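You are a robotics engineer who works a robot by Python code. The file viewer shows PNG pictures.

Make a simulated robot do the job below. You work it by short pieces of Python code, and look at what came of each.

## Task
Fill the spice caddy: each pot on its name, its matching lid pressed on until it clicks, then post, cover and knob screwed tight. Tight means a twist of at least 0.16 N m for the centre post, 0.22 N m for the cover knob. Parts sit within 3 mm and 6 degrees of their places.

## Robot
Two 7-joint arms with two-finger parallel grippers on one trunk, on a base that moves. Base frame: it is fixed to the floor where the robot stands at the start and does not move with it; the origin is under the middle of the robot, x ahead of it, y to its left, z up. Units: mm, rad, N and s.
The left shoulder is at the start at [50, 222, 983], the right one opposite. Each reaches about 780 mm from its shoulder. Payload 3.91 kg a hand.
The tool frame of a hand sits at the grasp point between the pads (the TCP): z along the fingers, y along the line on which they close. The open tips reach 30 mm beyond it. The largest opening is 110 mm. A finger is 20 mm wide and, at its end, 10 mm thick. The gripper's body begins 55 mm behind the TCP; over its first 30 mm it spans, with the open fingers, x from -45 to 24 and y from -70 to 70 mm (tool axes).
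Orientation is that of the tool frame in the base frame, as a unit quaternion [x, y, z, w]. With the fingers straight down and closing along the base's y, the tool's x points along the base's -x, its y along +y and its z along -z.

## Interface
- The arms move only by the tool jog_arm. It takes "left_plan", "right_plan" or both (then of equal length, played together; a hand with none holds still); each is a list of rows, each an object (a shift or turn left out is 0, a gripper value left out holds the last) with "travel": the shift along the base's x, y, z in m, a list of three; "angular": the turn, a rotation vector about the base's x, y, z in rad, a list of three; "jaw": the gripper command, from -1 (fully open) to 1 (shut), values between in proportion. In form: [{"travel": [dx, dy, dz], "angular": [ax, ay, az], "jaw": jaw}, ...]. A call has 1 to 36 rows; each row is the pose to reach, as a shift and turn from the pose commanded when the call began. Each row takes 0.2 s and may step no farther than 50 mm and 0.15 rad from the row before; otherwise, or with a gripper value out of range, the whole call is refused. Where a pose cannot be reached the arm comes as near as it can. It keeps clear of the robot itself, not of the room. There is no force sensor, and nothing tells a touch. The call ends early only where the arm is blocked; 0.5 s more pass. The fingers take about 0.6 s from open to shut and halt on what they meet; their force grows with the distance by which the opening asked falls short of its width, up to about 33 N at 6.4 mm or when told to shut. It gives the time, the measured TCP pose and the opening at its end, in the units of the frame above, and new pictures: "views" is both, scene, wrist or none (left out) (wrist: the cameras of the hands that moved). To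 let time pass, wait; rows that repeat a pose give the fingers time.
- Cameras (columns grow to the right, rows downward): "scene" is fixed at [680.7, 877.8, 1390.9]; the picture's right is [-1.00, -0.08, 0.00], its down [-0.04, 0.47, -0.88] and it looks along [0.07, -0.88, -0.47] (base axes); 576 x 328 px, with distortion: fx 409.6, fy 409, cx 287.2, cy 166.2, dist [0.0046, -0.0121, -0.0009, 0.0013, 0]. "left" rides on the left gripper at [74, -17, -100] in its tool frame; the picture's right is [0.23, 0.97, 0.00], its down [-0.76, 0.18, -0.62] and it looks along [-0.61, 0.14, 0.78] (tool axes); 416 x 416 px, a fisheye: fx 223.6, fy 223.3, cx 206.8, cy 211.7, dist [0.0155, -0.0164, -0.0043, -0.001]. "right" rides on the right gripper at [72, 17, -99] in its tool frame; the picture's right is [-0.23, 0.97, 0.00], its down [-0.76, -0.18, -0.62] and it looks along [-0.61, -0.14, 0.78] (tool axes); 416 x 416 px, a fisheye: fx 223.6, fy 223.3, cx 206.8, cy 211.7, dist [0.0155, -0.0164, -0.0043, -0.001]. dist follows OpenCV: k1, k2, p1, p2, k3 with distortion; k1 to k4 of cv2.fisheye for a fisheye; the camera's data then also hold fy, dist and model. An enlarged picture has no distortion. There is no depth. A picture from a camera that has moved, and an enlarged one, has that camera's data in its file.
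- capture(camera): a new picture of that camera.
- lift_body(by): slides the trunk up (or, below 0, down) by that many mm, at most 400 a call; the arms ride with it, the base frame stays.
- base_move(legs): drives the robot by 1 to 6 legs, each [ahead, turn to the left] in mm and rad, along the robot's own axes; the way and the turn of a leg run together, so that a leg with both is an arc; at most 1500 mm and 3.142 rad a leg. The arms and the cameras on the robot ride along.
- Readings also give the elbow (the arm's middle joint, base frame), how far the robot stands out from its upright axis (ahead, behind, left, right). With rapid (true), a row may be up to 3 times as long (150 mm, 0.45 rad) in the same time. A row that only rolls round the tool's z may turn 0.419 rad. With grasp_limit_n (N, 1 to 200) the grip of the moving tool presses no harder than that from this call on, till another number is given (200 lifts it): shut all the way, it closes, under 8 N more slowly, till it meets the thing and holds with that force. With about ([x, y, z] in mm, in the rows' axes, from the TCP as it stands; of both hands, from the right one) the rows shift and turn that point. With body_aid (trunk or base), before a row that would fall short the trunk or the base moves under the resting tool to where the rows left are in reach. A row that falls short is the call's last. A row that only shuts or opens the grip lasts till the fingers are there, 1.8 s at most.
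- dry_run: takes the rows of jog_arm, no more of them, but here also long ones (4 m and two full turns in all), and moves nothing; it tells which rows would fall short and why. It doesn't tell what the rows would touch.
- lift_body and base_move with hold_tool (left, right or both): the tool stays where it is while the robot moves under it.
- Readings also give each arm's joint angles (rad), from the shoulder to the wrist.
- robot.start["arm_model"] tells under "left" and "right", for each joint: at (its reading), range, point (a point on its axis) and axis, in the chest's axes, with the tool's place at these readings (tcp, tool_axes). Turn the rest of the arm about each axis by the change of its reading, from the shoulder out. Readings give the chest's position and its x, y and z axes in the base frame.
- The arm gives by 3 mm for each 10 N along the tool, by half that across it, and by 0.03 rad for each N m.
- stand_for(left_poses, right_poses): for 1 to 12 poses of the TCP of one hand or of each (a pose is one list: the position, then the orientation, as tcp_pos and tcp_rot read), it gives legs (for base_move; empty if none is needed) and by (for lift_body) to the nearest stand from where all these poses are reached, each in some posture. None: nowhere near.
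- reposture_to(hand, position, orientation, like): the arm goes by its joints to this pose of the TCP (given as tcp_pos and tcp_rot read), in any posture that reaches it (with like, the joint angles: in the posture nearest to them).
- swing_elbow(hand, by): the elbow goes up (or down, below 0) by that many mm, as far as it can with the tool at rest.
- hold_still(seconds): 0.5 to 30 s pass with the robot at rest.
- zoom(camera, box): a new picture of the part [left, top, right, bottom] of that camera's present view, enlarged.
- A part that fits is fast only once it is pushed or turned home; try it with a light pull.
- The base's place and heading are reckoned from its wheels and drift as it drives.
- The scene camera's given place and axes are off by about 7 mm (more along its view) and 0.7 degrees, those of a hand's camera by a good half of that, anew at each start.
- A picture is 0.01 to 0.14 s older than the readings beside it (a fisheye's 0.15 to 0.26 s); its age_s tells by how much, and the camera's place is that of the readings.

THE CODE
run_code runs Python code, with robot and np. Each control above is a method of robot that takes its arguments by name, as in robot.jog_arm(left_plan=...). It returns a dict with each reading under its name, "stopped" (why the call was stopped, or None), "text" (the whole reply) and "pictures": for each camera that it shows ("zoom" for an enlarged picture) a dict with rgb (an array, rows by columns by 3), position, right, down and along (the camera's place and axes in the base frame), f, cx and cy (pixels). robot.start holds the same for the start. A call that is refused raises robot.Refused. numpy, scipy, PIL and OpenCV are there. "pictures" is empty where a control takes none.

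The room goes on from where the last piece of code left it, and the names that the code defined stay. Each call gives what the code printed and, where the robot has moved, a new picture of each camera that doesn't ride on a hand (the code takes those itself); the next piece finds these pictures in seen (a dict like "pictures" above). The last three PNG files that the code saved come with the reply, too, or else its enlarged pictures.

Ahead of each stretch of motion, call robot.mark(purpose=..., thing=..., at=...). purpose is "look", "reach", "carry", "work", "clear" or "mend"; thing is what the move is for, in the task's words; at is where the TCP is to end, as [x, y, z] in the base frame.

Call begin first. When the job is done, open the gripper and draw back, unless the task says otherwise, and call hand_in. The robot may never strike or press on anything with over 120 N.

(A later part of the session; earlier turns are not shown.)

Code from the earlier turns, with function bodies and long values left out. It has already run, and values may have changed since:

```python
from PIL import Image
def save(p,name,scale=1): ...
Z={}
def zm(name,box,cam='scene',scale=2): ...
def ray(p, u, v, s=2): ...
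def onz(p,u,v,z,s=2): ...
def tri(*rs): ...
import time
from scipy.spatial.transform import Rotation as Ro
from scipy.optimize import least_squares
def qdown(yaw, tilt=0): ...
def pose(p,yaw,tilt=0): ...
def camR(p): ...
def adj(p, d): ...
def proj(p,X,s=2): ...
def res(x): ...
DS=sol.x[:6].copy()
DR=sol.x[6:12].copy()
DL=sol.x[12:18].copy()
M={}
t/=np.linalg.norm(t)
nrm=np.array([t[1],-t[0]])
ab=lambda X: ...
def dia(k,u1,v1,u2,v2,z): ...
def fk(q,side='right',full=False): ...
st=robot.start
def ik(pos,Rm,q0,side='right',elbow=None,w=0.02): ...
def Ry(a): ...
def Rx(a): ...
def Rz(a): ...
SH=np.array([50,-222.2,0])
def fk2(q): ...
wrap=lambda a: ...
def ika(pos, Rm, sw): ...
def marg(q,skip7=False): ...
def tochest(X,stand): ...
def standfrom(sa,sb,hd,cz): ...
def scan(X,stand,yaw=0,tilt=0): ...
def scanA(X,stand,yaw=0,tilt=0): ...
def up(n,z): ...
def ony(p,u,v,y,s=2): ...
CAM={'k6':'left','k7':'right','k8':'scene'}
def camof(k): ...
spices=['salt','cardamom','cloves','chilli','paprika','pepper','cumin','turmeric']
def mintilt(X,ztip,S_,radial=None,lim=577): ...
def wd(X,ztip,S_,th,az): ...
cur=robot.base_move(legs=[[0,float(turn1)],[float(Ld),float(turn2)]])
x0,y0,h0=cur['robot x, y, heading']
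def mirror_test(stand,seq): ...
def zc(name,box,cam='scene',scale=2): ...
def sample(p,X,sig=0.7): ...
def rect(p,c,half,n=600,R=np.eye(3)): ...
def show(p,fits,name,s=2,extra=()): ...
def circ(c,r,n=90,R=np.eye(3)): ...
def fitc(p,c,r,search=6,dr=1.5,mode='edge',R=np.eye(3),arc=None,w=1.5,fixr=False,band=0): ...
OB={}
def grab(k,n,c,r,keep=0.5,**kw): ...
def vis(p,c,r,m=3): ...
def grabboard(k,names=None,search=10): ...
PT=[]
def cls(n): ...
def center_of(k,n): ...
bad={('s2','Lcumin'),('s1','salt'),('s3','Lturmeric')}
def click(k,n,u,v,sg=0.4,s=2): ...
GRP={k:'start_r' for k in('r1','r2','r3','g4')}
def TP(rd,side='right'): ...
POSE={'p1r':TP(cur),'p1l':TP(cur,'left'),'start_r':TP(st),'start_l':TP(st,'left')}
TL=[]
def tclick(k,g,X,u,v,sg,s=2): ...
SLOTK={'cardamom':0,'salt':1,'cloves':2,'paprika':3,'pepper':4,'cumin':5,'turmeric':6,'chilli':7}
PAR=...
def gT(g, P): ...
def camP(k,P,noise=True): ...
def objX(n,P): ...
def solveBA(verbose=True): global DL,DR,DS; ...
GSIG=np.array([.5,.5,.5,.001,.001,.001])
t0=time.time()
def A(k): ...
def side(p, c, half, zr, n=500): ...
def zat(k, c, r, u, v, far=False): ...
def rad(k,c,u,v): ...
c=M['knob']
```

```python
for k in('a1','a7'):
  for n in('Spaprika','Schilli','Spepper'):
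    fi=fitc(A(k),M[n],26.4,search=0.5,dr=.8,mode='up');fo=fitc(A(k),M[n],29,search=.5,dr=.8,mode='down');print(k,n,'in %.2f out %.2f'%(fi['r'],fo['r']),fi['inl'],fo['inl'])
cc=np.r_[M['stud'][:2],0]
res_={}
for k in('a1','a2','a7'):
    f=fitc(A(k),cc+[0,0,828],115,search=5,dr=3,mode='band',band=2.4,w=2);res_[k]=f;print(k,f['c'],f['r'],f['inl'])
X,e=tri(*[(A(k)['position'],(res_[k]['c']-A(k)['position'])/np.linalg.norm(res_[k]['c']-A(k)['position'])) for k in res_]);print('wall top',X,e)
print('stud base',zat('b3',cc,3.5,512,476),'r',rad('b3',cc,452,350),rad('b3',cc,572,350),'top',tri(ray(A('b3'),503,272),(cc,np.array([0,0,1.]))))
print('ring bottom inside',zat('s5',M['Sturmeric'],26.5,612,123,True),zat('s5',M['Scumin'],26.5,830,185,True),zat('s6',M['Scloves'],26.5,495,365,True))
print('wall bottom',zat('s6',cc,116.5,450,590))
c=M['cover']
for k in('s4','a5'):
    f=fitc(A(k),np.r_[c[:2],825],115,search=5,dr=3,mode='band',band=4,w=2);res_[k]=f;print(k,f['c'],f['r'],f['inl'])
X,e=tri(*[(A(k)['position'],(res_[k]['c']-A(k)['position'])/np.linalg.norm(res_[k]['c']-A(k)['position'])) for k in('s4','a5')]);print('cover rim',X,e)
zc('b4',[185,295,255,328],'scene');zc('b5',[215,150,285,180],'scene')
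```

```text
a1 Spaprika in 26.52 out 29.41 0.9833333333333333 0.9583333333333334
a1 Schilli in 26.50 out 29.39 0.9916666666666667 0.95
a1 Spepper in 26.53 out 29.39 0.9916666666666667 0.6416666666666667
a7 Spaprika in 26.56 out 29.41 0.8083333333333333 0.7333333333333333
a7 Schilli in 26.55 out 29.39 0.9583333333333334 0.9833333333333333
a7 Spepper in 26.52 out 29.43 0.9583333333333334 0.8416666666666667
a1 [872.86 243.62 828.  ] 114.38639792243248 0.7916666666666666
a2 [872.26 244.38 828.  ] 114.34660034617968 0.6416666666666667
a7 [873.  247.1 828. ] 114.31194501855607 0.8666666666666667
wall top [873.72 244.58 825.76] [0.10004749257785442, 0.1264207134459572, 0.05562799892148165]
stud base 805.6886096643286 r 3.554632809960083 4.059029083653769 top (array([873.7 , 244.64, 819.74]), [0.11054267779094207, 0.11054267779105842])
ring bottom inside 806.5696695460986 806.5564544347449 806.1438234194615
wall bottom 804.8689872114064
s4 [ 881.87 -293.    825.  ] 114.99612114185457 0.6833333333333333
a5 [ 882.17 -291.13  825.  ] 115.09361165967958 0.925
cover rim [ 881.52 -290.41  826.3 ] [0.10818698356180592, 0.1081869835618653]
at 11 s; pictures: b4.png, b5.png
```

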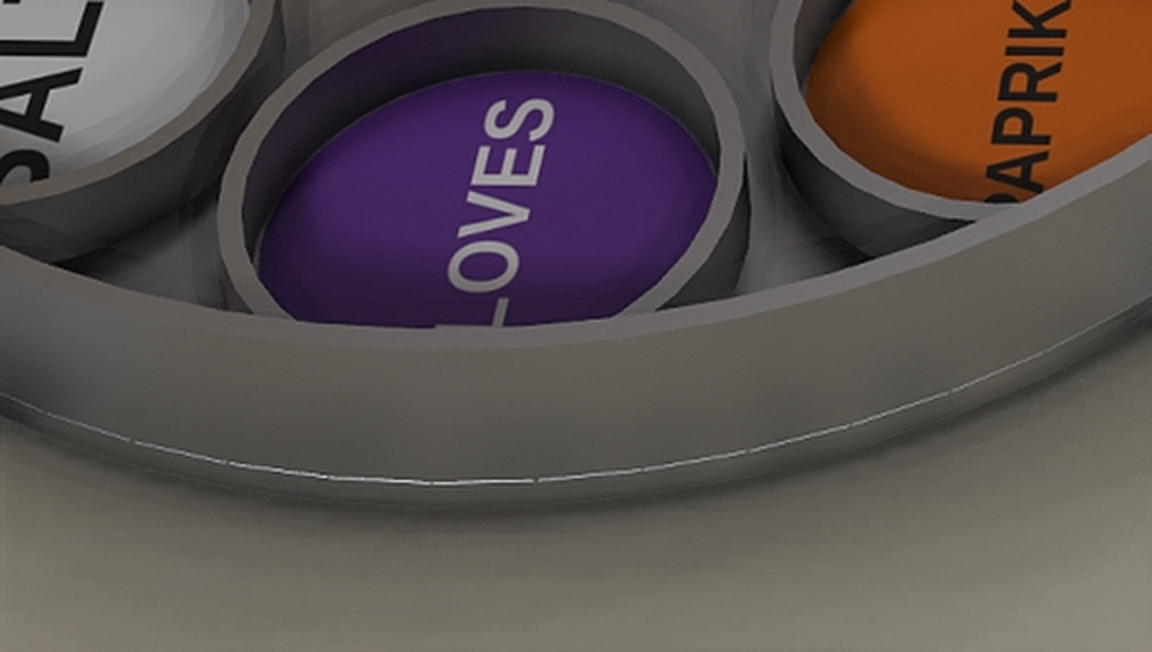

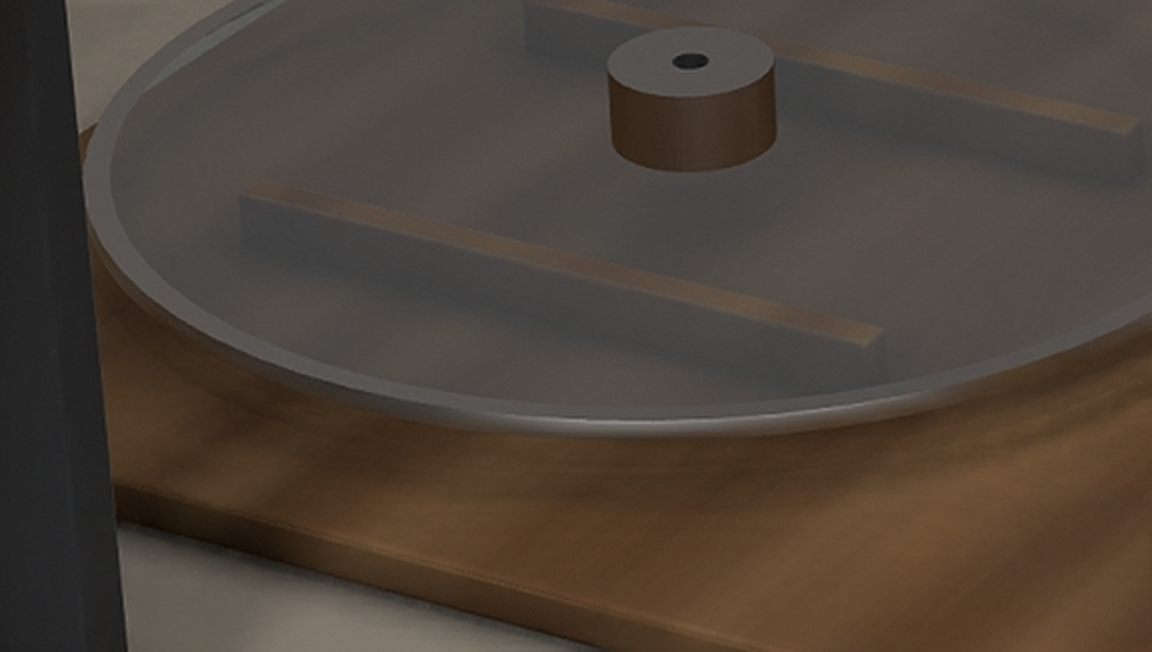

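```python
ZB=810.4;ZF=805.9;HP=45.3;HL=12.0;RP=25.8;RL=28.6
def Rt(yaw,tilt=0): return qdown(yaw,tilt).as_matrix()
def boxpts(x,y,z,d=5):
    g=[np.linspace(a,b,max(2,int(np.ceil((b-a)/d))+1)) for a,b in (x,y,z)];P_=np.stack(np.meshgrid(*g,indexing='ij'),-1).reshape(-1,3)
    on=np.zeros(len(P_),bool)
    for i,(a,b) in enumerate((x,y,z)): on|=(abs(P_[:,i]-a)<1e-6)|(abs(P_[:,i]-b)<1e-6)
    return P_[on]
_F=np.vstack([boxpts((-10,10),(0,10),(3,30),3.5),boxpts((-12,12),(0,16),(-45,3),6),boxpts((-15,15),(-3,20),(-58,-45),8)])
_a=np.linspace(0,2*np.pi,16,endpoint=False)
_B=np.vstack([boxpts((-45,24),(-70,70),(-110,-55),10),boxpts((58,102),(-4,42),(-132,-84),10)]+[np.c_[48*np.cos(_a),48*np.sin(_a),np.full(16,z)] for z in range(-230,-109,20)])
def handpts(o): return np.vstack([_F+[0,o/2,0],(_F+[0,o/2,0])*[1,-1,1],_B])
WORLD={}
for n in spices: WORLD[n]=(M[n][:2].copy(),RP,ZB+HP);WORLD['L'+n]=(M['L'+n][:2].copy(),RL,ZB+HL)
WORLD['post']=(M['post'][:2].copy(),13.7,862);WORLD['pin']=(M['post'][:2].copy(),3,894);WORLD['knob']=(M['knob'][:2].copy(),18,832)
WORLD['cover']=(M['cover'][:2].copy(),117,826.5);WORLD['hub']=(M['cover'][:2].copy(),16,842.5);WORLD['caddy']=(M['stud'][:2].copy(),116,826)
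def clear(P_,skip=(),W=None):
    W=W or WORLD;best=(1e9,None)
    for n,(c,r,zt) in W.items():
        if n in skip: continue
        dr=np.hypot(P_[:,0]-c[0],P_[:,1]-c[1])-r;dz=P_[:,2]-zt
        d=np.where((dr>0)&(dz>0),np.hypot(dr,dz),np.maximum(dr,dz)).min()
        if d<best[0]:best=(d,n)
    a=P_[:,:2]@nrm;b=P_[:,:2]@t
    q=np.c_[908-a,np.maximum(215-b,b-720),P_[:,2]-990];d=(np.linalg.norm(np.maximum(q,0),axis=1)+np.minimum(q.max(1),0)).min()
    for dd,n in((d,'shelf'),((b+468).min(),'wall'),((1115-a).min(),'back')):
        if dd<best[0]:best=(dd,n)
    return best
def grasp_tcp(c,zcross,yaw,tilt,xe=None):
    # TCP such that the vertical axis through c crosses the fingertips' end edge at height zcross
    if xe is None: xe=np.clip(np.degrees(tilt)/5,-4,4)
    R=Rt(yaw,tilt);return np.r_[c[:2],zcross]-R@np.array([xe,0,30.]),R
CZ=1090
SHW=np.array([x0,y0,CZ])+Rz(h0)@SH;print(SHW)
def wdist(p,R): return np.linalg.norm(p-R[:,2]*190-SHW)
def options(c,zc,o,tilt,skip,W,yaws,lim=577,zup=70):
    out=[]
    for yw in yaws:
        p,R=grasp_tcp(c,zc,np.radians(yw),np.radians(tilt));d=max(wdist(p,R),wdist(p+[0,0,zup],R))
        if d>lim: continue
        cl=clear(handpts(o)@R.T+p,skip,W);out.append((yw,round(d),round(cl[0],1),cl[1]))
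    return out
order=['pepper','salt','cardamom','cloves','paprika','cumin','turmeric','chilli']
W=dict(WORLD)
for n in order:
    for tl in (0,6,10,14,17,20,24):
        a_=[o for o in options(M[n],ZB+HP-19,66,tl,(n,),W,range(-150,31,10)) if o[2]>4]
        b_=[o for o in options(M['S'+n],ZF+HP-19,61,tl,(n,),W,range(-140,61,10)) if o[2]>3]
        if a_ and b_:
            print(n,tl,'\n  pick',[(o[0],o[1],float(o[2])) for o in a_],'\n  place',[(o[0],o[1],float(o[2])) for o in b_]);break
    W[n]=(M['S'+n][:2],RP,ZF+HP)
```

```text
[ 425.97  -64.11 1090.  ]
pepper 0 
  pick [(-150, 433, 21.6), (-140, 433, 27.5), (-130, 433, 25.1), (-120, 433, 21.1), (-110, 433, 19.0), (-100, 433, 18.8), (-90, 433, 19.4), (-80, 433, 18.7), (-70, 433, 19.1), (-60, 433, 21.0), (-50, 433, 17.0), (-40, 433, 15.0), (-30, 433, 14.5), (-20, 433, 14.7), (-10, 433, 14.7), (0, 433, 14.5), (10, 433, 15.1), (20, 433, 17.3), (30, 433, 21.6)] 
  place [(-140, 477, 6.2), (-130, 477, 6.2), (-120, 477, 6.2), (-110, 477, 6.2), (-100, 477, 6.2), (-90, 477, 6.2), (-80, 477, 6.2), (-70, 477, 6.2), (-60, 477, 6.2), (-50, 477, 6.2), (-40, 477, 6.2), (-30, 477, 6.2), (-20, 477, 6.2), (-10, 477, 6.2), (0, 477, 6.2), (10, 477, 6.2), (20, 477, 6.2), (30, 477, 6.2), (40, 477, 6.2), (50, 477, 6.2), (60, 477, 6.2)]
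salt 14 
  pick [(-130, 570, 12.8), (-120, 562, 7.7), (-110, 554, 6.0), (-100, 546, 6.9), (-90, 540, 9.9), (-80, 535, 10.2), (-70, 532, 6.0), (0, 551, 4.8), (10, 559, 8.6), (20, 567, 15.9), (30, 576, 21.9)] 
  place [(30, 576, 4.5), (40, 576, 4.5)]
cardamom 20 
  pick [(-100, 485, 4.4), (-90, 478, 9.6), (-80, 472, 16.4), (-70, 469, 23.5), (-60, 468, 29.5), (-50, 470, 35.6), (-40, 474, 41.8), (-30, 481, 36.4), (-20, 489, 30.2), (-10, 499, 24.3), (0, 510, 17.2), (10, 522, 10.4), (20, 535, 4.9)] 
  place [(-20, 576, 4.1)]
cloves 6 
  pick [(-150, 320, 23.6), (-140, 316, 29.7), (-130, 312, 34.8), (-120, 309, 28.4), (-110, 305, 23.4), (-100, 302, 20.5), (-90, 300, 20.3), (-80, 298, 21.2), (-70, 297, 20.1), (-60, 297, 21.0), (-50, 297, 20.3), (-40, 298, 16.8), (-30, 300, 15.2), (-20, 302, 15.2), (-10, 305, 16.3), (0, 308, 16.7), (10, 311, 17.2), (20, 315, 19.2), (30, 319, 23.1)] 
  place [(0, 576, 5.3), (10, 574, 5.3), (20, 572, 5.3), (30, 571, 5.3)]
paprika 17 
  pick [(-70, 577, 7.3)] 
  place [(30, 474, 4.3), (40, 472, 4.3), (50, 472, 4.3), (60, 475, 4.3)]
cumin 10 
  pick [(-90, 576, 27.8), (-80, 573, 27.5), (-70, 571, 29.0), (-60, 570, 32.3), (-50, 571, 37.3), (-40, 572, 43.6), (-30, 575, 50.3)] 
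  place [(-110, 495, 4.8), (-100, 491, 4.8), (-90, 486, 4.8), (-80, 481, 4.8), (-70, 475, 4.8), (-60, 468, 4.8), (-50, 462, 4.8), (-40, 456, 4.8), (-30, 450, 4.8), (-20, 445, 4.8)]
turmeric 0 
  pick [(-150, 337, 10.3), (-140, 337, 8.8), (-130, 337, 9.2), (-120, 337, 9.3), (-110, 337, 8.7), (-100, 337, 9.8), (-90, 337, 13.6), (-80, 337, 20.0), (-70, 337, 27.9), (-60, 337, 32.7), (-50, 337, 30.4), (-40, 337, 30.2), (-30, 337, 31.1), (-20, 337, 30.1), (-10, 337, 30.7), (0, 337, 29.5), (10, 337, 21.6), (20, 337, 14.8), (30, 337, 10.3)] 
  place [(-70, 507, 5.5), (-60, 507, 6.2), (-50, 507, 6.2), (-40, 507, 6.2), (-30, 507, 6.2), (-20, 507, 6.2), (-10, 507, 6.2), (0, 507, 6.2), (10, 507, 6.2), (20, 507, 6.2), (30, 507, 6.2)]
chilli 0 
  pick [(-150, 263, 34.2), (-140, 263, 39.8), (-130, 263, 45.4), (-120, 263, 49.9), (-110, 263, 44.2), (-100, 263, 38.6), (-90, 263, 32.9), (-80, 263, 26.5), (-70, 263, 21.2), (-60, 263, 17.7), (-50, 263, 16.1), (-40, 263, 16.0), (-30, 263, 16.4), (-20, 263, 15.9), (-10, 263, 16.3), (0, 263, 18.3), (10, 263, 22.2), (20, 263, 27.8), (30, 263, 34.2)] 
  place [(-140, 570, 6.2), (-130, 570, 6.2), (-120, 570, 6.2), (-110, 570, 6.2), (-100, 570, 3.3), (20, 570, 5.5), (30, 570, 6.2), (40, 570, 6.2), (50, 570, 6.2), (60, 570, 6.2)]
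at 11 s; pictures: none, as the robot has not moved
```

```python
robot.mark(purpose='reach',thing='pepper pot',at=[750,0,1158])
cur=robot.lift_body(by=-92);print(cur['text'])
from scipy.interpolate import PchipInterpolator
J=lambda o:float(np.clip(1-o/55.,-1,1))
def Rw(w): return Rt(w[3],w[4])
def WP(p,yaw,tilt,o): return np.r_[p,np.radians(yaw),np.radians(tilt),o].astype(float)
def cost(a,b,v,wv):
    return max(np.linalg.norm(a[:3]-b[:3])/v,Ro.from_matrix(Rw(a)@Rw(b).T).magnitude()/wv,1e-6)
def seg(ws,v=46,wv=.14,ease=(1,1),nmin=2):
    # smooth rows through waypoints ws (first one is the present pose)
    ws=np.array(ws,float);s=np.r_[0,np.cumsum([max(np.linalg.norm(a[:3]-b[:3])/v,abs(a[3]-b[3])/wv,abs(a[4]-b[4])/wv,.05) for a,b in zip(ws,ws[1:])])]
    f=PchipInterpolator(s,ws);d=f(np.linspace(0,s[-1],241));c=np.r_[0,np.cumsum([cost(a,b,v,wv) for a,b in zip(d,d[1:])])]
    n=max(nmin,int(np.ceil(c[-1])))
    while True:
        w=np.ones(n)
        for i,e in enumerate((.4,.75)):
            if ease[0] and i<n: w[i]=min(w[i],e)
            if ease[1] and i<n: w[-1-i]=min(w[-1-i],e)
        if w.sum()>=c[-1]: break
        n+=1
    u=np.interp(np.cumsum(w)/w.sum()*c[-1],c,np.linspace(0,s[-1],241));return list(f(u))
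CMD={}
def setcmd(rd,side='right',yaw=None):
    p,R=TP(rd,side);CMD[side]=(p,R)
def torows(ws,side='right'):
    p0,R0=CMD[side];rows=[];prev=np.zeros(3)
    for w in ws:
        rv=Ro.from_matrix(Rw(w)@R0.T).as_rotvec();n=np.linalg.norm(rv)
        if n>1e-9:
            rv=min([rv*(1+k*2*np.pi/n) for k in(-1,0,1)],key=lambda x:np.linalg.norm(x-prev))
        prev=rv;rows.append({'travel':[float(x) for x in (w[:3]-p0)/1000],'angular':[float(x) for x in rv],'jaw':J(w[5])})
    return rows
def pathclear(ws,skip=(),W=None,load=None):
    best=(1e9,)
    for i,w in enumerate(ws):
        R=Rw(w);P_=handpts(w[5])
        if load is not None: P_=np.vstack([P_,load])
        c=clear(P_@R.T+w[:3],skip,W)
        if c[0]<best[0]:best=(round(float(c[0]),1),c[1],i)
    return best
setcmd(cur);setcmd(cur,'left')
yaw0=np.degrees(cur['robot x, y, heading'][2])
pg,_=grasp_tcp(M['pepper'],ZB+HP-19,np.radians(-87),0);print(pg)
w0=WP(CMD['right'][0],yaw0,0,110)
wsR=seg([w0,WP([700,-290,1040],-40,0,90),WP(pg+[0,0,50],-87,0,68)])
l0=WP(CMD['left'][0],yaw0,0,110);wsL=seg([l0,WP([625,455,960],yaw0-20,0,110)],nmin=len(wsR))
print(len(wsR),len(wsL),pathclear(wsR))
print(robot.dry_run(right_plan=torows(wsR),left_plan=torows(wsL,'left'))['text'])
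```

```text
time: 12.6
left_tcp_pos: [613.0, 269.5, 1151.2]
left_tcp_rot: [-0.173, 0.985, 0.001, 0.0]
left_opening: 110.1
left_joint angles: [2.021, 0.284, -1.243, 1.63, -1.073, 1.962, -1.623]
left_elbow: [496.5, 504.9, 1220.0]
right_tcp_pos: [749.7, -0.6, 1158.0]
right_tcp_rot: [-0.172, 0.985, 0.0, -0.001]
right_opening: 109.8
right_joint angles: [-0.284, 2.396, 0.674, 1.689, -0.757, 1.672, -2.574]
right_elbow: [562.9, -218.7, 1305.2]
trunk travel left (down, up): [-333.0, 150.0]
robot x, y, heading: [303.0, 127.6, 0.349]
stands out: [423.0, 293.0, 351.0, 490.0]
chest position: [303.3, 129.3, 1091.3]
chest axes: [[0.9403, 0.3403, 0.0001], [-0.3403, 0.9403, 0.0], [-0.0001, 0.0, 1.0]]
[ 520.75 -485.27  866.7 ]
16 16 (32.1, 'pepper', 15)
every row is in reach
at 13 s; pictures: scene
```

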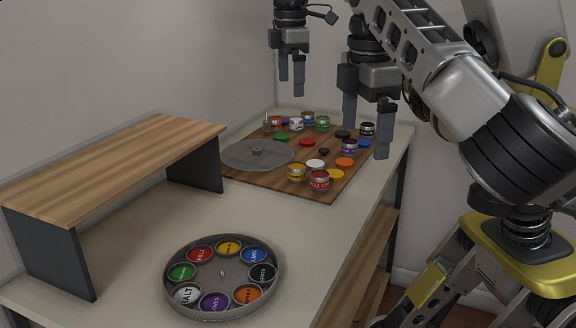

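```python
def boxfor(cam_pic,pts,m=6):
    uv=proj(cam_pic,pts,1);lo=uv.min(0)-m;hi=uv.max(0)+m;h,w=cam_pic['rgb'].shape[:2]
    return [int(max(0,lo[0])),int(max(0,lo[1])),int(min(w,np.ceil(hi[0]))),int(min(h,np.ceil(hi[1])))]
NG=[1]
def newgroup(rd):
    NG[0]+=1;g='p%d'%NG[0];POSE[g]=TP(rd);FULL[g]=robot.capture(camera='right')['pictures']['right'];return g
FULL={}
def hz(g,tag,pts,m=3,savefile=False):
    k=g+tag;CAM[k]='right';GRP[k]=g
    Z[k]=robot.zoom(camera='right',box=boxfor(adj(FULL[g],DR),pts,m))['pictures']['zoom']
    if savefile: save(Z[k],k+'.png',2)
    return k
def addfit(k,n,f,sg):
    if f is not None and f['inl']>=0.6: PT.append((k,n,*proj(A(k),f['c'],1)[0],sg))
def fitring(k,n,search=3,**kw): return fitc(A(k),M[n],27.95,search=search,dr=.5,mode='band',band=2.9,**kw)
def fitrim(k,c,search=3,**kw): return fitc(A(k),c,25.1,search=search,dr=.8,mode='band',band=0.9,**kw)
def fitlid(k,c,search=3,**kw): return fitc(A(k),c,28.1,search=search,dr=.8,mode='edge',**kw)
def rep(n,f,c):
    print('%-10s'%n,'none' if f is None else '%s d %s r %.2f inl %.2f rms %.2f'%(f['c'],(f['c']-c)[:2],f['r'],f['inl'],f['rms']))
g=newgroup(cur)
k=hz(g,'c',circ(M['stud'],118));fs=[]
for n in spices:
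    f=fitring(k,'S'+n);rep(n,f,M['S'+n]);addfit(k,'S'+n,f,.1);fs.append(f)
i1=show(A(k),fs,'o1.png')
k=hz(g,'b',np.vstack([circ(M[n],32) for n in('chilli','turmeric','Lsalt','Lturmeric','Lpaprika','Lchilli')]));fs=[]
for n in('chilli','turmeric','Lsalt','Lturmeric','Lpaprika','Lchilli'):
    f=fitlid(k,M[n]) if n[0]=='L' else fitrim(k,M[n]);rep(n,f,M[n]);addfit(k,n,f,.15);fs.append(f)
i2=show(A(k),fs,'o1.png');Image.fromarray(np.hstack([i1,i2])).save('o1.png')
def tab(a,b,z): return np.r_[nrm*a+t*b,z]
def drypath(ws,step=4):
    sel=list(ws[step-1::step]);
    if (len(ws))%step: sel.append(ws[-1])
    return robot.dry_run(right_plan=torows(sel))['text']
pp,_=grasp_tcp(M['Spepper'],ZF+HP-19,np.radians(-60),0)
ws2=seg([wsR[-1],WP(pg,-87,0,68)])+seg([WP(pg,-87,0,68),WP(pg+[0,0,60],-87,0,68),WP(tab(760,-60,932),-87,0,68),WP(tab(750,250,932),-70,0,68),WP(pp+[0,0,50],-60,0,68),WP(pp,-60,0,68)])
print(len(ws2),drypath(wsR+ws2,2))
```

```text
salt       [932.01 306.35 816.07] d [ 3.06 -0.07] r 27.98 inl 0.37 rms 0.21
cardamom   [956.99 247.42 816.07] d [ 0.53 -1.91] r 28.15 inl 0.58 rms 0.10
cloves     [869.1  325.06 816.07] d [-0.04 -2.26] r 28.04 inl 0.72 rms 0.11
chilli     [936.07 187.33 816.07] d [ 0.53 -2.19] r 28.08 inl 0.97 rms 0.07
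paprika    [811.89 297.33 816.07] d [-0.17 -2.49] r 28.00 inl 1.00 rms 0.09
pepper     [790.97 237.46 816.07] d [-0.17 -2.54] r 28.02 inl 1.00 rms 0.09
cumin      [818.64 180.46 816.07] d [-0.01 -2.47] r 28.02 inl 0.78 rms 0.09
turmeric   [878.76 159.65 816.07] d [ 0.3  -2.36] r 28.10 inl 0.85 rms 0.08
chilli     [ 681.03 -115.89  855.88] d [-0.34 -3.08] r 25.21 inl 0.99 rms 0.13
turmeric   [ 747.77 -160.81  855.88] d [ 0.22 -3.5 ] r 25.22 inl 0.93 rms 0.12
Lsalt      [ 696.37 -245.9   822.09] d [-0.08 -3.59] r 28.28 inl 0.97 rms 0.13
Lturmeric  [ 640.2  -184.41  822.09] d [-0.08 -3.43] r 28.00 inl 0.85 rms 0.12
Lpaprika   [ 607.35 -261.42  822.09] d [-0.19 -3.47] r 28.18 inl 0.96 rms 0.14
Lchilli    [ 727.85 -413.36  822.09] d [ 0.18 -4.02] r 28.51 inl 0.84 rms 0.17
25 every row is in reach
at 13 s; pictures: scene, o1.png
```

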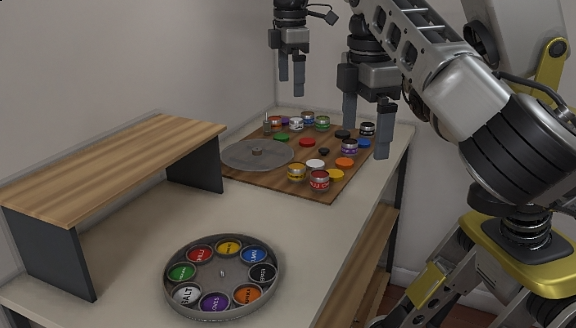

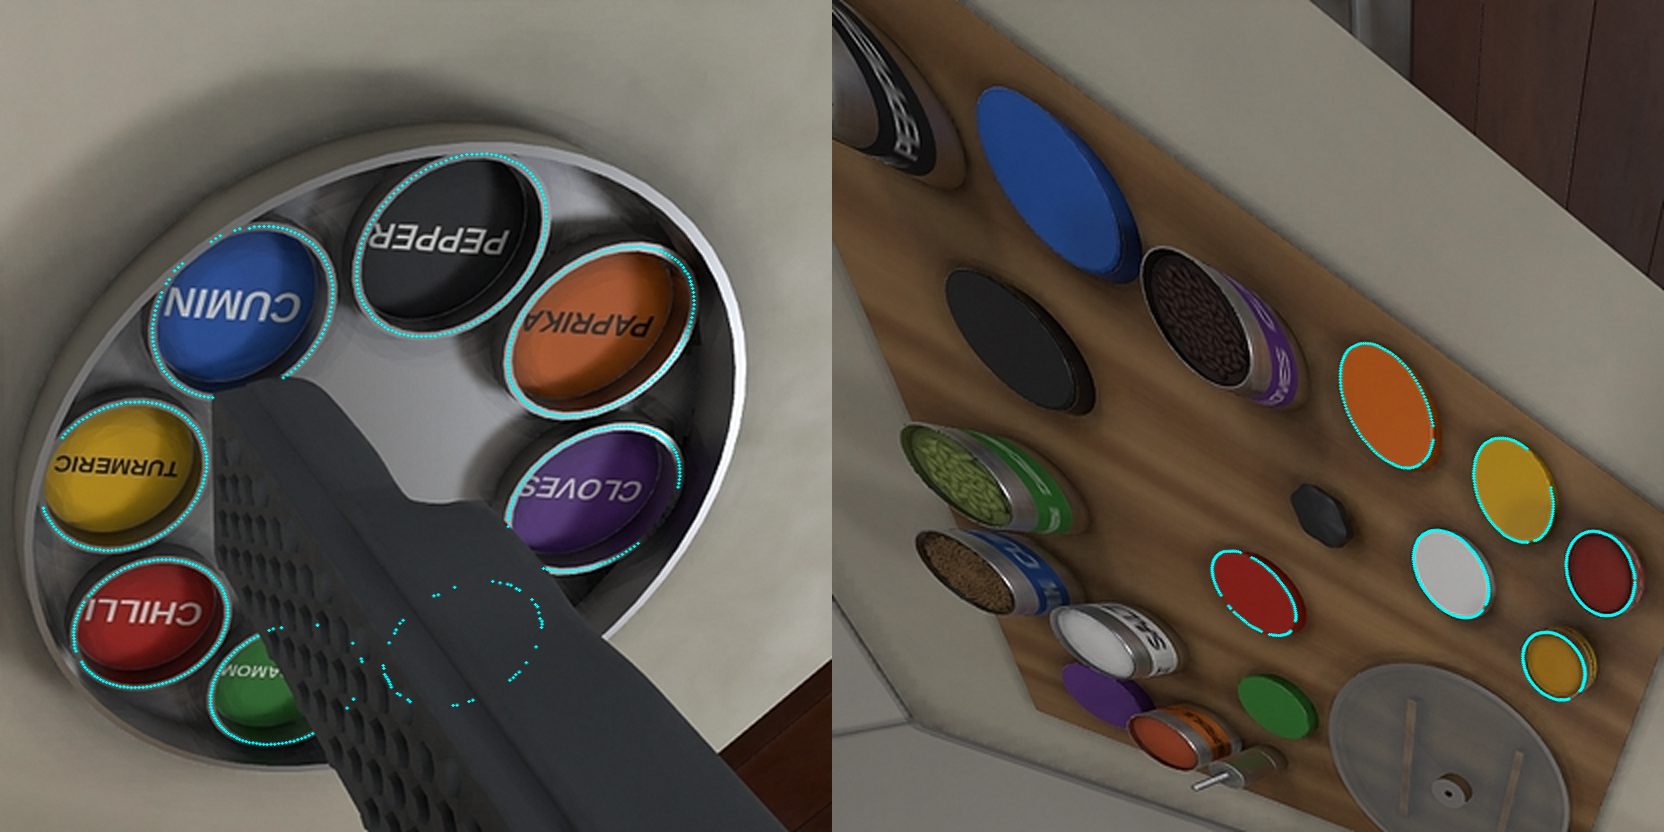

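```python
with np.printoptions(precision=4):
    for k in ('r1','a1','p2c'):
        p,R=POSE[GRP[k]];print(k,R.T@(Z[k]['position']-p),Ro.from_matrix(R.T@camR(Z[k])).as_rotvec())
GSIG=np.array([.7,.7,.7,.0012,.0012,.0012])
s,sd=solveBA()
with np.printoptions(precision=4):
    for k in PAR:
        if k[:2]=='g_':print(k,PAR[k])
```

```text
r1 [ 74.1     16.898  -98.9664] [-0.478  -0.6026  1.7238]
a1 [ 71.6022  17.7853 -97.553 ] [-0.4805 -0.6014  1.7232]
p2c [ 73.8387  16.8901 -97.9489] [-0.4815 -0.6058  1.7212]
cost 46.96833586542331 327
scene [ 0.3211 -2.5189  9.6481  0.0125 -0.0114  0.0059] +- [1.8014 0.8184 2.3933 0.0006 0.0019 0.0011]
right [ -0.7944  -1.6869 -11.5788   0.001   -0.0023   0.007 ] +- [0.3939 0.358  0.5852 0.0012 0.0016 0.0018]
left [-1.5648 -1.9446  3.355   0.0022  0.0007 -0.0009] +- [1.2389 1.1903 0.7094 0.0019 0.002  0.0021]
odo [0.296  0.8042 0.0012] +- [1.407  1.7146 0.0018]
zc [856.0997 822.3346 816.3237] +- [0.8704 0.9447 0.9843]
cad [873.3153 243.6517  82.7252   0.056 ] +- [0.8536 0.9218 0.2177 0.0021]
  big a4 paprika [-0.09  3.56]
  big f3 p1r [ 0.17 -1.18]
g_p1r [-0.5901 -0.8451 -0.3053  0.0001 -0.0002  0.0003]
g_p1l [ 0.1439 -0.3042  0.2651 -0.0002 -0.0001  0.    ]
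g_start_r [-0.1239  0.1501  0.3384 -0.0008 -0.0006 -0.0001]
g_start_l [ 0.1298 -0.1341  0.4037  0.0001  0.0001  0.0003]
g_p2 [ 0.4105  1.5934 -0.7715  0.0008  0.0013 -0.0003]
at 13 s; pictures: none, as the robot has not moved
```

```python
MN=(np.array([73.2,17.1,-98.7]),Ro.from_rotvec([-0.480,-0.6033,1.7228]).as_matrix())
def orth(R): U,_,Vt=np.linalg.svd(R);return U@Vt
def avgpose(tp,pic):
    Rc=orth(camR(pic))@MN[1].T;pc=np.array(pic['position'])-Rc@MN[0]
    return (tp[0]+pc)/2,orth(tp[1]+Rc)
def setpose(pic,tp):
    pic['position']=tp[0]+tp[1]@MN[0];pic['right'],pic['down'],pic['along']=(tp[1]@MN[1]).T.copy()
for g,k0 in (('start_r','r1'),('p1r','a1'),('p2','p2c')):
    POSE[g]=avgpose(POSE[g],Z[k0])
    for k in GRP:
        if GRP[k]==g: setpose(Z[k],POSE[g])
def newgroup(rd):
    NG[0]+=1;g='p%d'%NG[0];pic=robot.capture(camera='right')['pictures']['right'];POSE[g]=avgpose(TP(rd),pic);setpose(pic,POSE[g]);FULL[g]=pic;return g
def hz(g,tag,pts,m=3,savefile=False):
    k=g+tag;CAM[k]='right';GRP[k]=g
    Z[k]=robot.zoom(camera='right',box=boxfor(adj(FULL[g],DR),pts,m))['pictures']['zoom'];setpose(Z[k],POSE[g])
    if savefile: save(Z[k],k+'.png',2)
    return k
LOG=[]
def go(ws,left=None,**kw):
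    global cur,HERE
    a={'right_plan':torows(ws)}
    if left is not None: a['left_plan']=torows(left,'left')
    cur=robot.jog_arm(**a,**kw);HERE=np.array(ws[-1]);CMD['right']=(HERE[:3].copy(),Rw(HERE))
    if left is not None: CMD['left']=(left[-1][:3].copy(),Rw(left[-1]))
    p,R=TP(cur);e=Ro.from_matrix(R@Rw(HERE).T).as_rotvec()
    with np.printoptions(precision=3):
        print('t %.1f rows %d err %s rot %s open %.1f chest %s elbow %s\n   q %s'%(cur['time'],len(ws),np.round(p-HERE[:3],1),e,cur['right_opening'],cur['chest position'],cur['right_elbow'],np.array(cur['right_joint angles'])))
    if cur['stopped'] or 'short' in cur['text']: print('!!',cur['stopped'],cur['text'].split('chest axes')[-1])
    LOG.append((HERE.copy(),cur));return cur
robot.mark(purpose='reach',thing='pepper pot',at=[float(x) for x in pg])
go(wsR,wsL)
print(cur['text'])
g=newgroup(cur);save(FULL[g],'full.png',2)
k=hz(g,'a',np.vstack([circ(M['pepper'],34),circ(M['pepper']-[0,0,45],34)]))
f=fitrim(k,M['pepper']);rep('pepper',f,M['pepper']);addfit(k,'pepper',f,.08);show(A(k),[f],'o1.png');
```

```text
t 16.4 rows 16 err [ 1.1  0.7 -0.4] rot [-0.001 -0.001 -0.   ] open 67.8 chest [303.5, 129.9, 1090.7] elbow [307.2, -315.2, 1195.6]
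   q [ 1.072  2.492 -1.611  1.628 -1.175  1.215 -2.22 ]
time: 16.4
left_tcp_pos: [624.6, 455.1, 959.7]
left_tcp_rot: [-0.001, 1.0, -0.001, -0.002]
left_opening: 110.1
left_joint angles: [1.789, 0.867, -1.642, 1.911, -1.403, 1.614, -2.442]
left_elbow: [392.0, 621.4, 1137.1]
right_tcp_pos: [521.8, -484.6, 916.3]
right_tcp_rot: [0.688, 0.725, 0.0, 0.001]
right_opening: 67.8
right_joint angles: [1.072, 2.492, -1.611, 1.628, -1.175, 1.215, -2.22]
right_elbow: [307.2, -315.2, 1195.6]
left joints allow a turn about the tool's z of: [0.524, -5.411]
right joints allow a turn about the tool's z of: [6.283, -0.698]
trunk travel left (down, up): [-333.0, 150.0]
robot x, y, heading: [303.0, 127.6, 0.349]
stands out: [462.0, 293.0, 498.0, 698.0]
chest position: [303.5, 129.9, 1090.7]
chest axes: [[0.9403, 0.3403, 0.0], [-0.3403, 0.9403, 0.0], [0.0, 0.0, 1.0]]
pepper     [ 518.33 -484.86  856.1 ] d [-1.82  0.8 ] r 25.01 inl 1.00 rms 0.06
at 16 s; pictures: scene, full.png, o1.png
```

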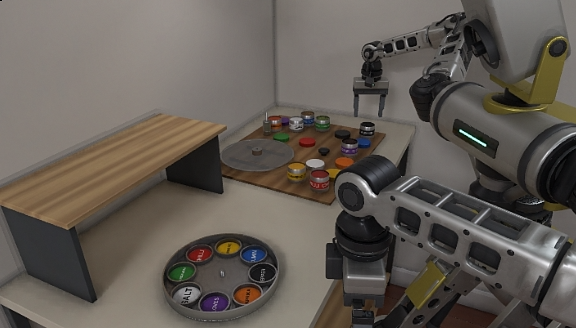

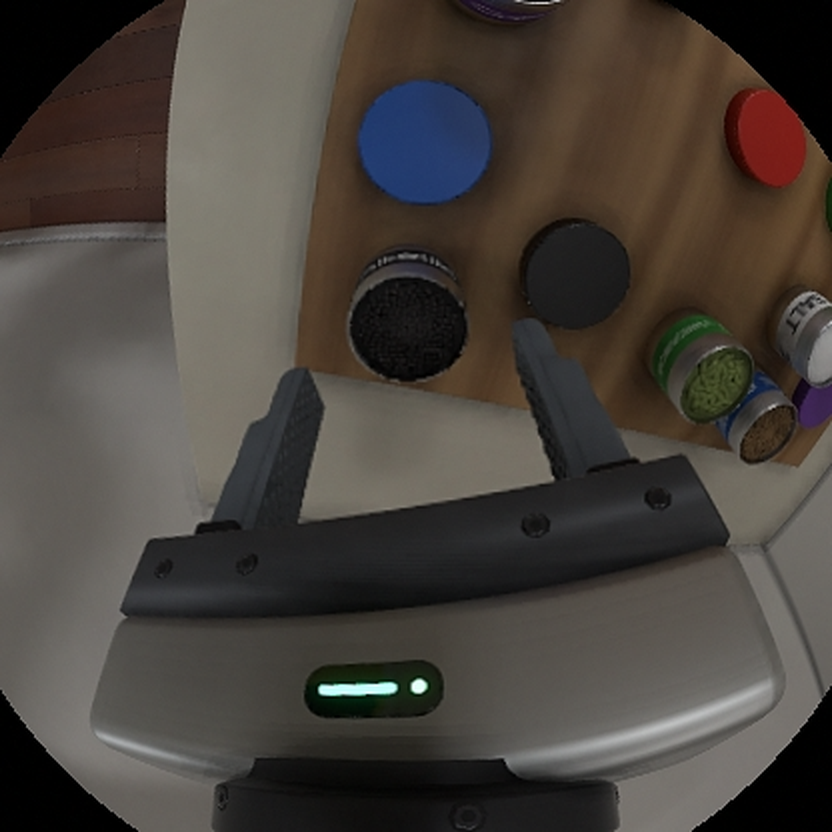

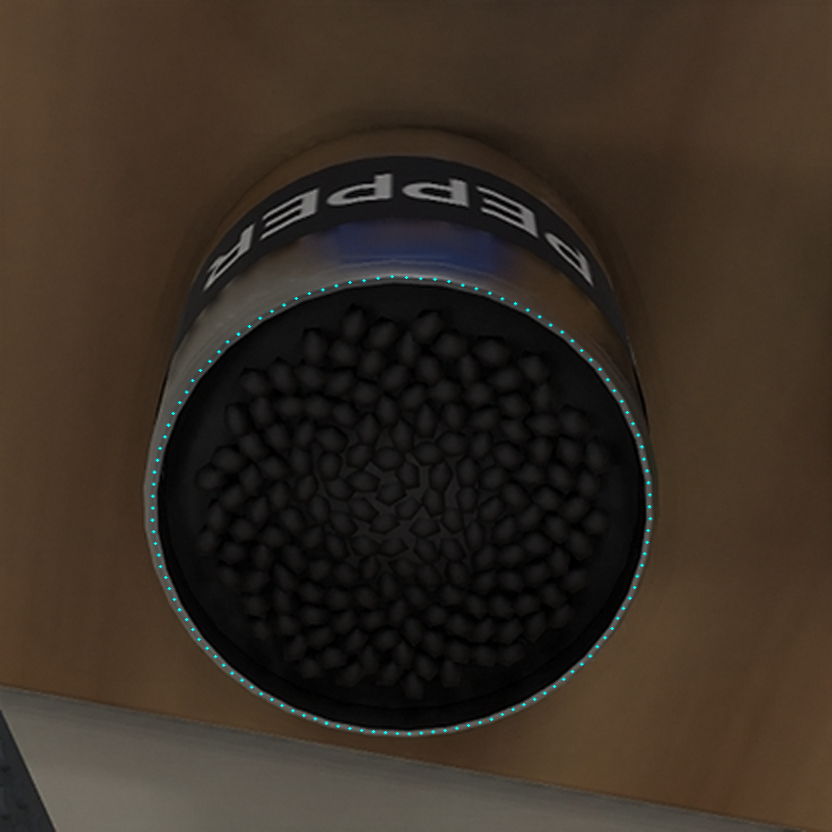

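```python
ims=[]
for n in('Lcumin','Lpepper','Lchilli','cardamom','salt','cloves'):
    k=hz(g,n,circ(M[n],36));f=fitlid(k,M[n],4) if n[0]=='L' else fitrim(k,M[n],4);rep(n,f,M[n]);addfit(k,n,f,.15 if n in('Lcumin','Lpepper','cloves') else .25);ims.append(show(A(k),[f],'o1.png',1))
Image.fromarray(np.vstack([np.hstack(ims[:3]),np.hstack(ims[3:])])).save('o1.png')
p,R=POSE[g]
k=hz(g,'f',np.array([[x,y,z] for x in(-12,12) for y in(-38,38) for z in(20,32)])@R.T+p,savefile=True)
s,sd=solveBA()
print(PAR['g_'+g],POSE[g][0],M['pepper'])
```

```text
Lcumin     [ 539.38 -412.12  822.33] d [-1.02  1.04] r 28.44 inl 0.97 rms 0.06
Lpepper    [ 602.98 -485.79  822.33] d [-1.8   0.64] r 28.29 inl 0.87 rms 0.15
Lchilli    [ 724.87 -408.65  822.33] d [-2.06  1.04] r 28.12 inl 0.97 rms 0.09
cardamom   [ 675.05 -539.18  856.1 ] d [-1.59  0.56] r 24.87 inl 0.93 rms 0.10
salt       [ 769.81 -527.22  856.1 ] d [-1.56  0.45] r 24.93 inl 0.50 rms 0.12
cloves     [ 587.04 -334.71  856.1 ] d [-1.62  1.  ] r 24.86 inl 0.44 rms 0.05
cost 41.07485481744865 343
scene [-0.6446 -1.7591  7.7335  0.0126 -0.0107  0.0058] +- [1.2959 0.7144 1.7686 0.0005 0.0011 0.0009]
right [  0.3293  -1.3843 -10.6146   0.0014  -0.0021   0.0074] +- [0.3617 0.3398 0.4244 0.0011 0.0012 0.0012]
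left [-0.7215 -1.375   3.3825  0.002   0.0007 -0.0004] +- [1.1372 1.1356 0.6478 0.0019 0.0018 0.0017]
odo [-0.4517  0.2571  0.0012] +- [0.9485 1.4395 0.0017]
zc [855.7391 821.9081 815.7463] +- [0.6053 0.6288 0.6818]
cad [873.8318 244.662   82.846    0.0554] +- [0.7595 0.8286 0.141  0.0013]
  big a4 paprika [-0.05  3.57]
[ 0.28  0.23  0.35  0.   -0.   -0.  ] [ 521.41 -484.34  916.89] [ 519.66 -485.64  855.74]
at 16 s; pictures: o1.png, p3f.png
```

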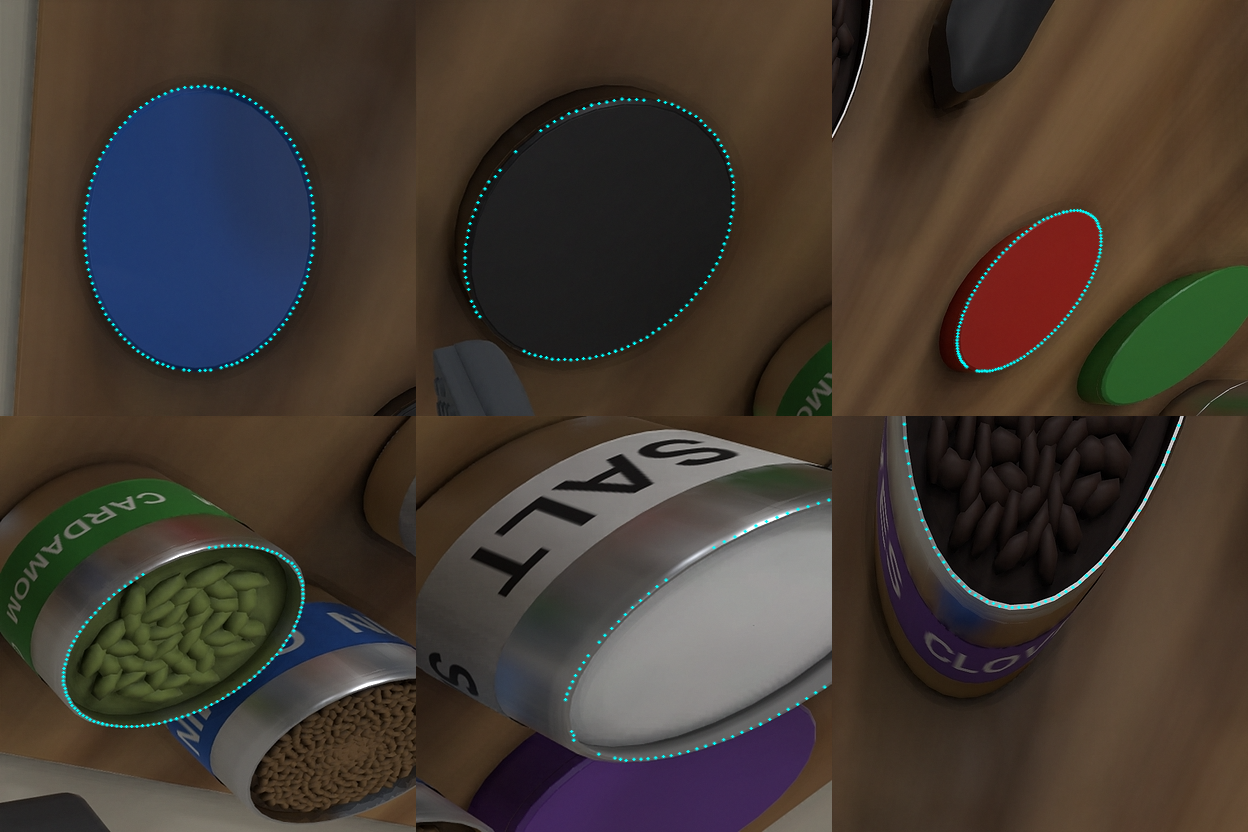

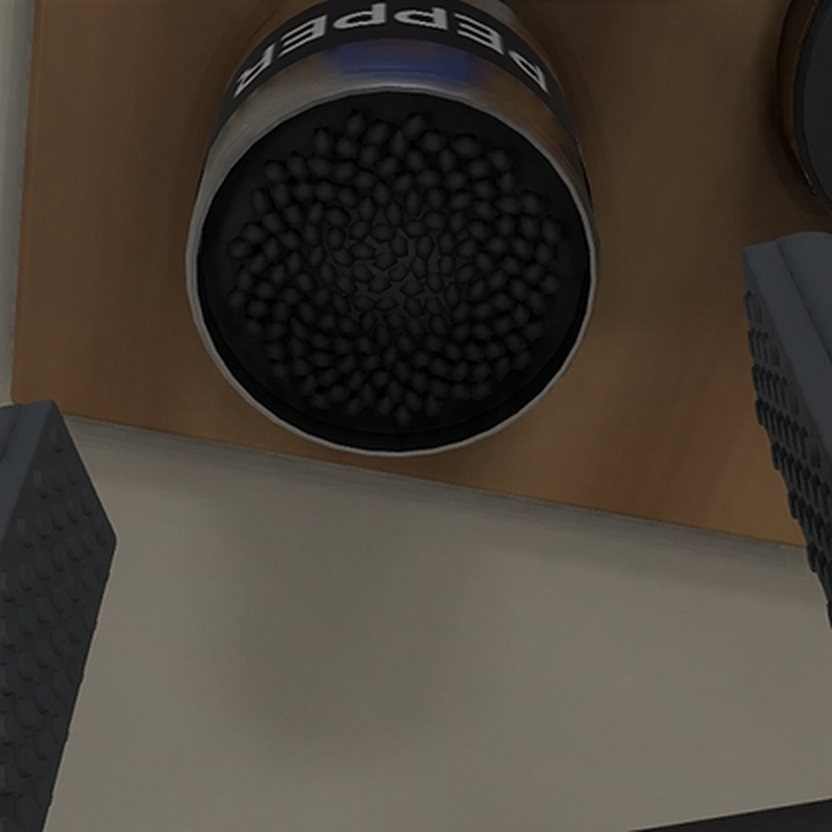

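```python
def truepose(g):
    R,tt=gT(g,PAR);return R@POSE[g][0]+tt,R@POSE[g][1]
def withjaw(w,o): w=np.array(w);w[5]=o;return w
def moved(w,d,o=None):
    w=np.array(w,float);w[:3]+=d
    if o is not None:w[5]=o
    return w
tp=truepose(g)[0];want,_=grasp_tcp(M['pepper'],ZB+HP-19,HERE[3],HERE[4]);wg=moved(HERE,want-tp,64);print(wg)
ws=seg([HERE,moved(wg,[0,0,25]),wg],v=30,ease=(0,1))
go(ws+[withjaw(wg,38)])
g=newgroup(cur);p,R=POSE[g];c=np.r_[p[:2],ZB+HP]
k=hz(g,'a',np.vstack([circ(c,34),circ(c-[0,0,45],34)]))
f=fitrim(k,c);rep('pepper',f,c);i1=show(A(k),[f],'o1.png');print('in tool',R.T@(f['c']-p))
zc('sc',[335,85,405,150]);
```

```text
[ 518.72 -486.79  866.16   -1.52    0.     64.  ]
t 17.9 rows 4 err [-0.3  0.4  0. ] rot [-0.001 -0.001  0.001] open 50.8 chest [303.5, 129.9, 1090.7] elbow [313.5, -328.9, 1180.0]
   q [ 1.129  2.436 -1.756  1.614 -1.222  1.098 -2.215]
pepper     [ 517.97 -486.47  855.7 ] d [-0.21  0.23] r 25.05 inl 0.85 rms 0.06
in tool [ 0.26 -0.22 10.63]
at 18 s; pictures: scene, o1.png, sc.png
```

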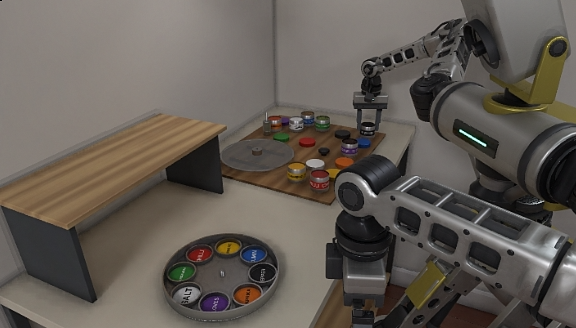

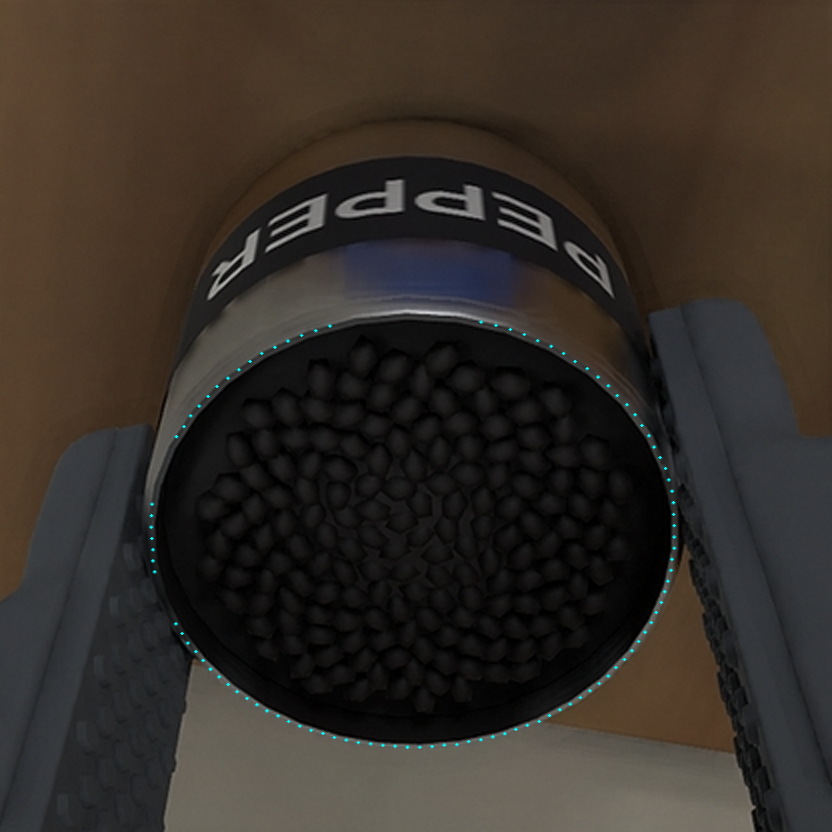

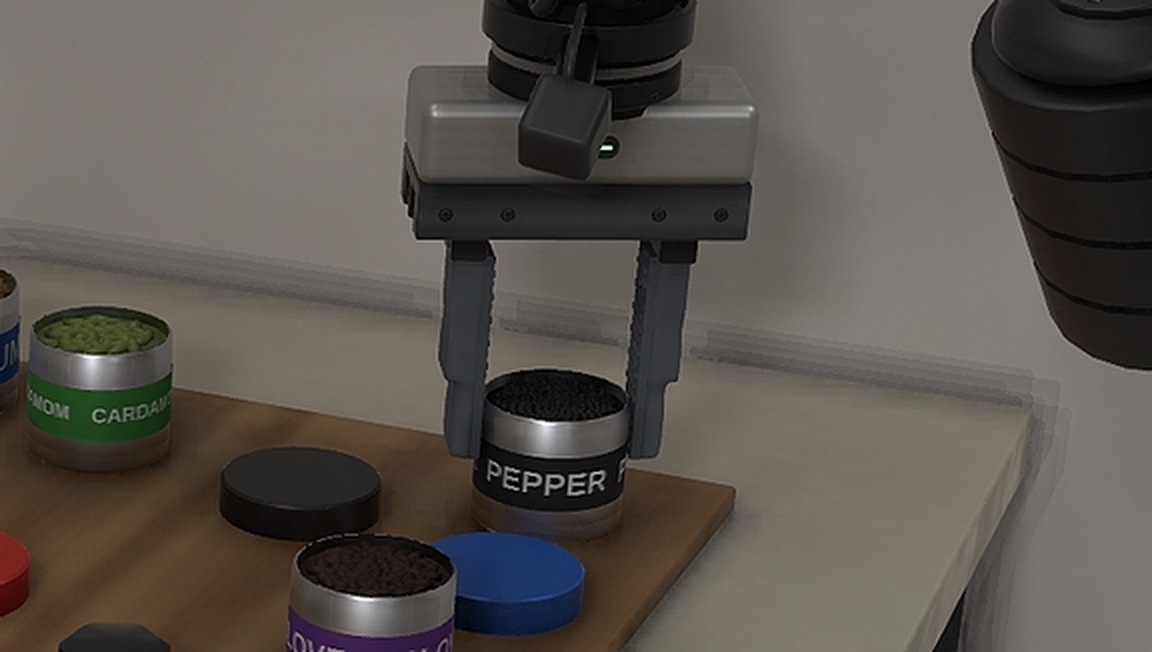

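```python
GRIP=R.T@(f['c']-p);GAX=R.T@np.array([0,0,1.])
def potload(grip,ax,r=RP,h=HP):
    e1=np.cross(ax,[0,1,0]);e1/=np.linalg.norm(e1);e2=np.cross(ax,e1);B_=np.c_[e1,e2,ax]
    return np.vstack([circ(grip-ax*d,r,24,B_) for d in np.linspace(0,h,5)])
BIAS=np.array([0.3,0.8,0.3])
def hoverwp(target_top,yaw,tilt,o):
    R=Rt(np.radians(yaw),np.radians(tilt));return WP(np.array(target_top)-R@GRIP-BIAS,yaw,tilt,o)
WORLD.pop('pepper')
wh=hoverwp(np.r_[M['Spepper'][:2],821+HP],-87,0,38)
def atz(w,z,o=None): w=np.array(w);w[2]=z;return w if o is None else withjaw(w,o)
ws=seg([HERE,atz(HERE,905),WP(tab(715,-190,934),-87,0,38),WP(tab(750,100,934),-87,0,38),WP(tab(690,420,925),-87,0,38),atz(wh,900),wh])
ld=potload(GRIP,GAX)
print(len(ws),pathclear([withjaw(w,51) for w in ws[:-2]],load=ld));print(np.array(ws)[:,:3])
d=robot.dry_run(right_plan=torows(ws))['text'];print(d)
```

```text
22 (22.1, 'turmeric', 11)
[[ 518.72 -486.79  883.67]
 [ 524.54 -483.48  913.79]
 [ 559.78 -461.97  927.62]
 [ 594.81 -436.51  933.61]
 [ 623.99 -404.03  934.  ]
 [ 649.31 -368.36  934.  ]
 [ 671.77 -330.82  934.  ]
 [ 691.73 -291.89  934.  ]
 [ 709.39 -251.86  934.  ]
 [ 724.72 -210.89  934.  ]
 [ 737.54 -169.06  934.  ]
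 [ 748.82 -126.79  933.85]
 [ 759.53  -84.37  933.4 ]
 [ 769.39  -41.74  932.65]
 [ 778.06    1.13  931.58]
 [ 785.2    44.27  930.16]
 [ 790.42   87.67  928.37]
 [ 793.22  131.27  926.15]
 [ 793.21  174.86  922.71]
 [ 791.88  217.75  914.3 ]
 [ 791.05  239.02  894.19]
 [ 791.05  239.02  876.63]]
every row is in reach
at 18 s; pictures: scene
```

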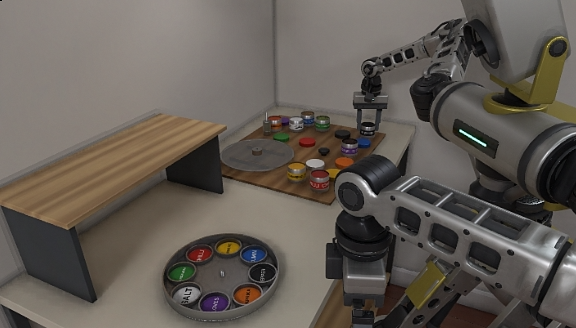

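```python
robot.mark(purpose='carry',thing='pepper pot',at=[float(x) for x in moved(wh,[0,0,-15])[:3]])
go(ws)
g=newgroup(cur);p,R=POSE[g];c=p+R@GRIP;save(FULL[g],'full.png',2)
k=hz(g,'a',np.vstack([circ(c,34),circ(c-[0,0,50],36)]))
f=fitrim(k,c);rep('pepper',f,c);i1=show(A(k),[f],'o1.png');print('in tool',R.T@(f['c']-p))
zc('sc',[225,225,315,295]);
```

```text
t 22.7 rows 22 err [ 0.2  1.6 -1.5] rot [-0.001 -0.001 -0.   ] open 50.8 chest [303.4, 127.8, 1091.5] elbow [719.8, -38.3, 1044.4]
   q [ 1.384  0.323 -1.382  1.386 -1.773  1.665 -0.239]
pepper     [791.03 240.4  865.16] d [-0.06  0.04] r 25.04 inl 0.77 rms 0.07
in tool [ 0.31 -0.28 10.63]
at 23 s; pictures: scene, full.png, o1.png, sc.png
```

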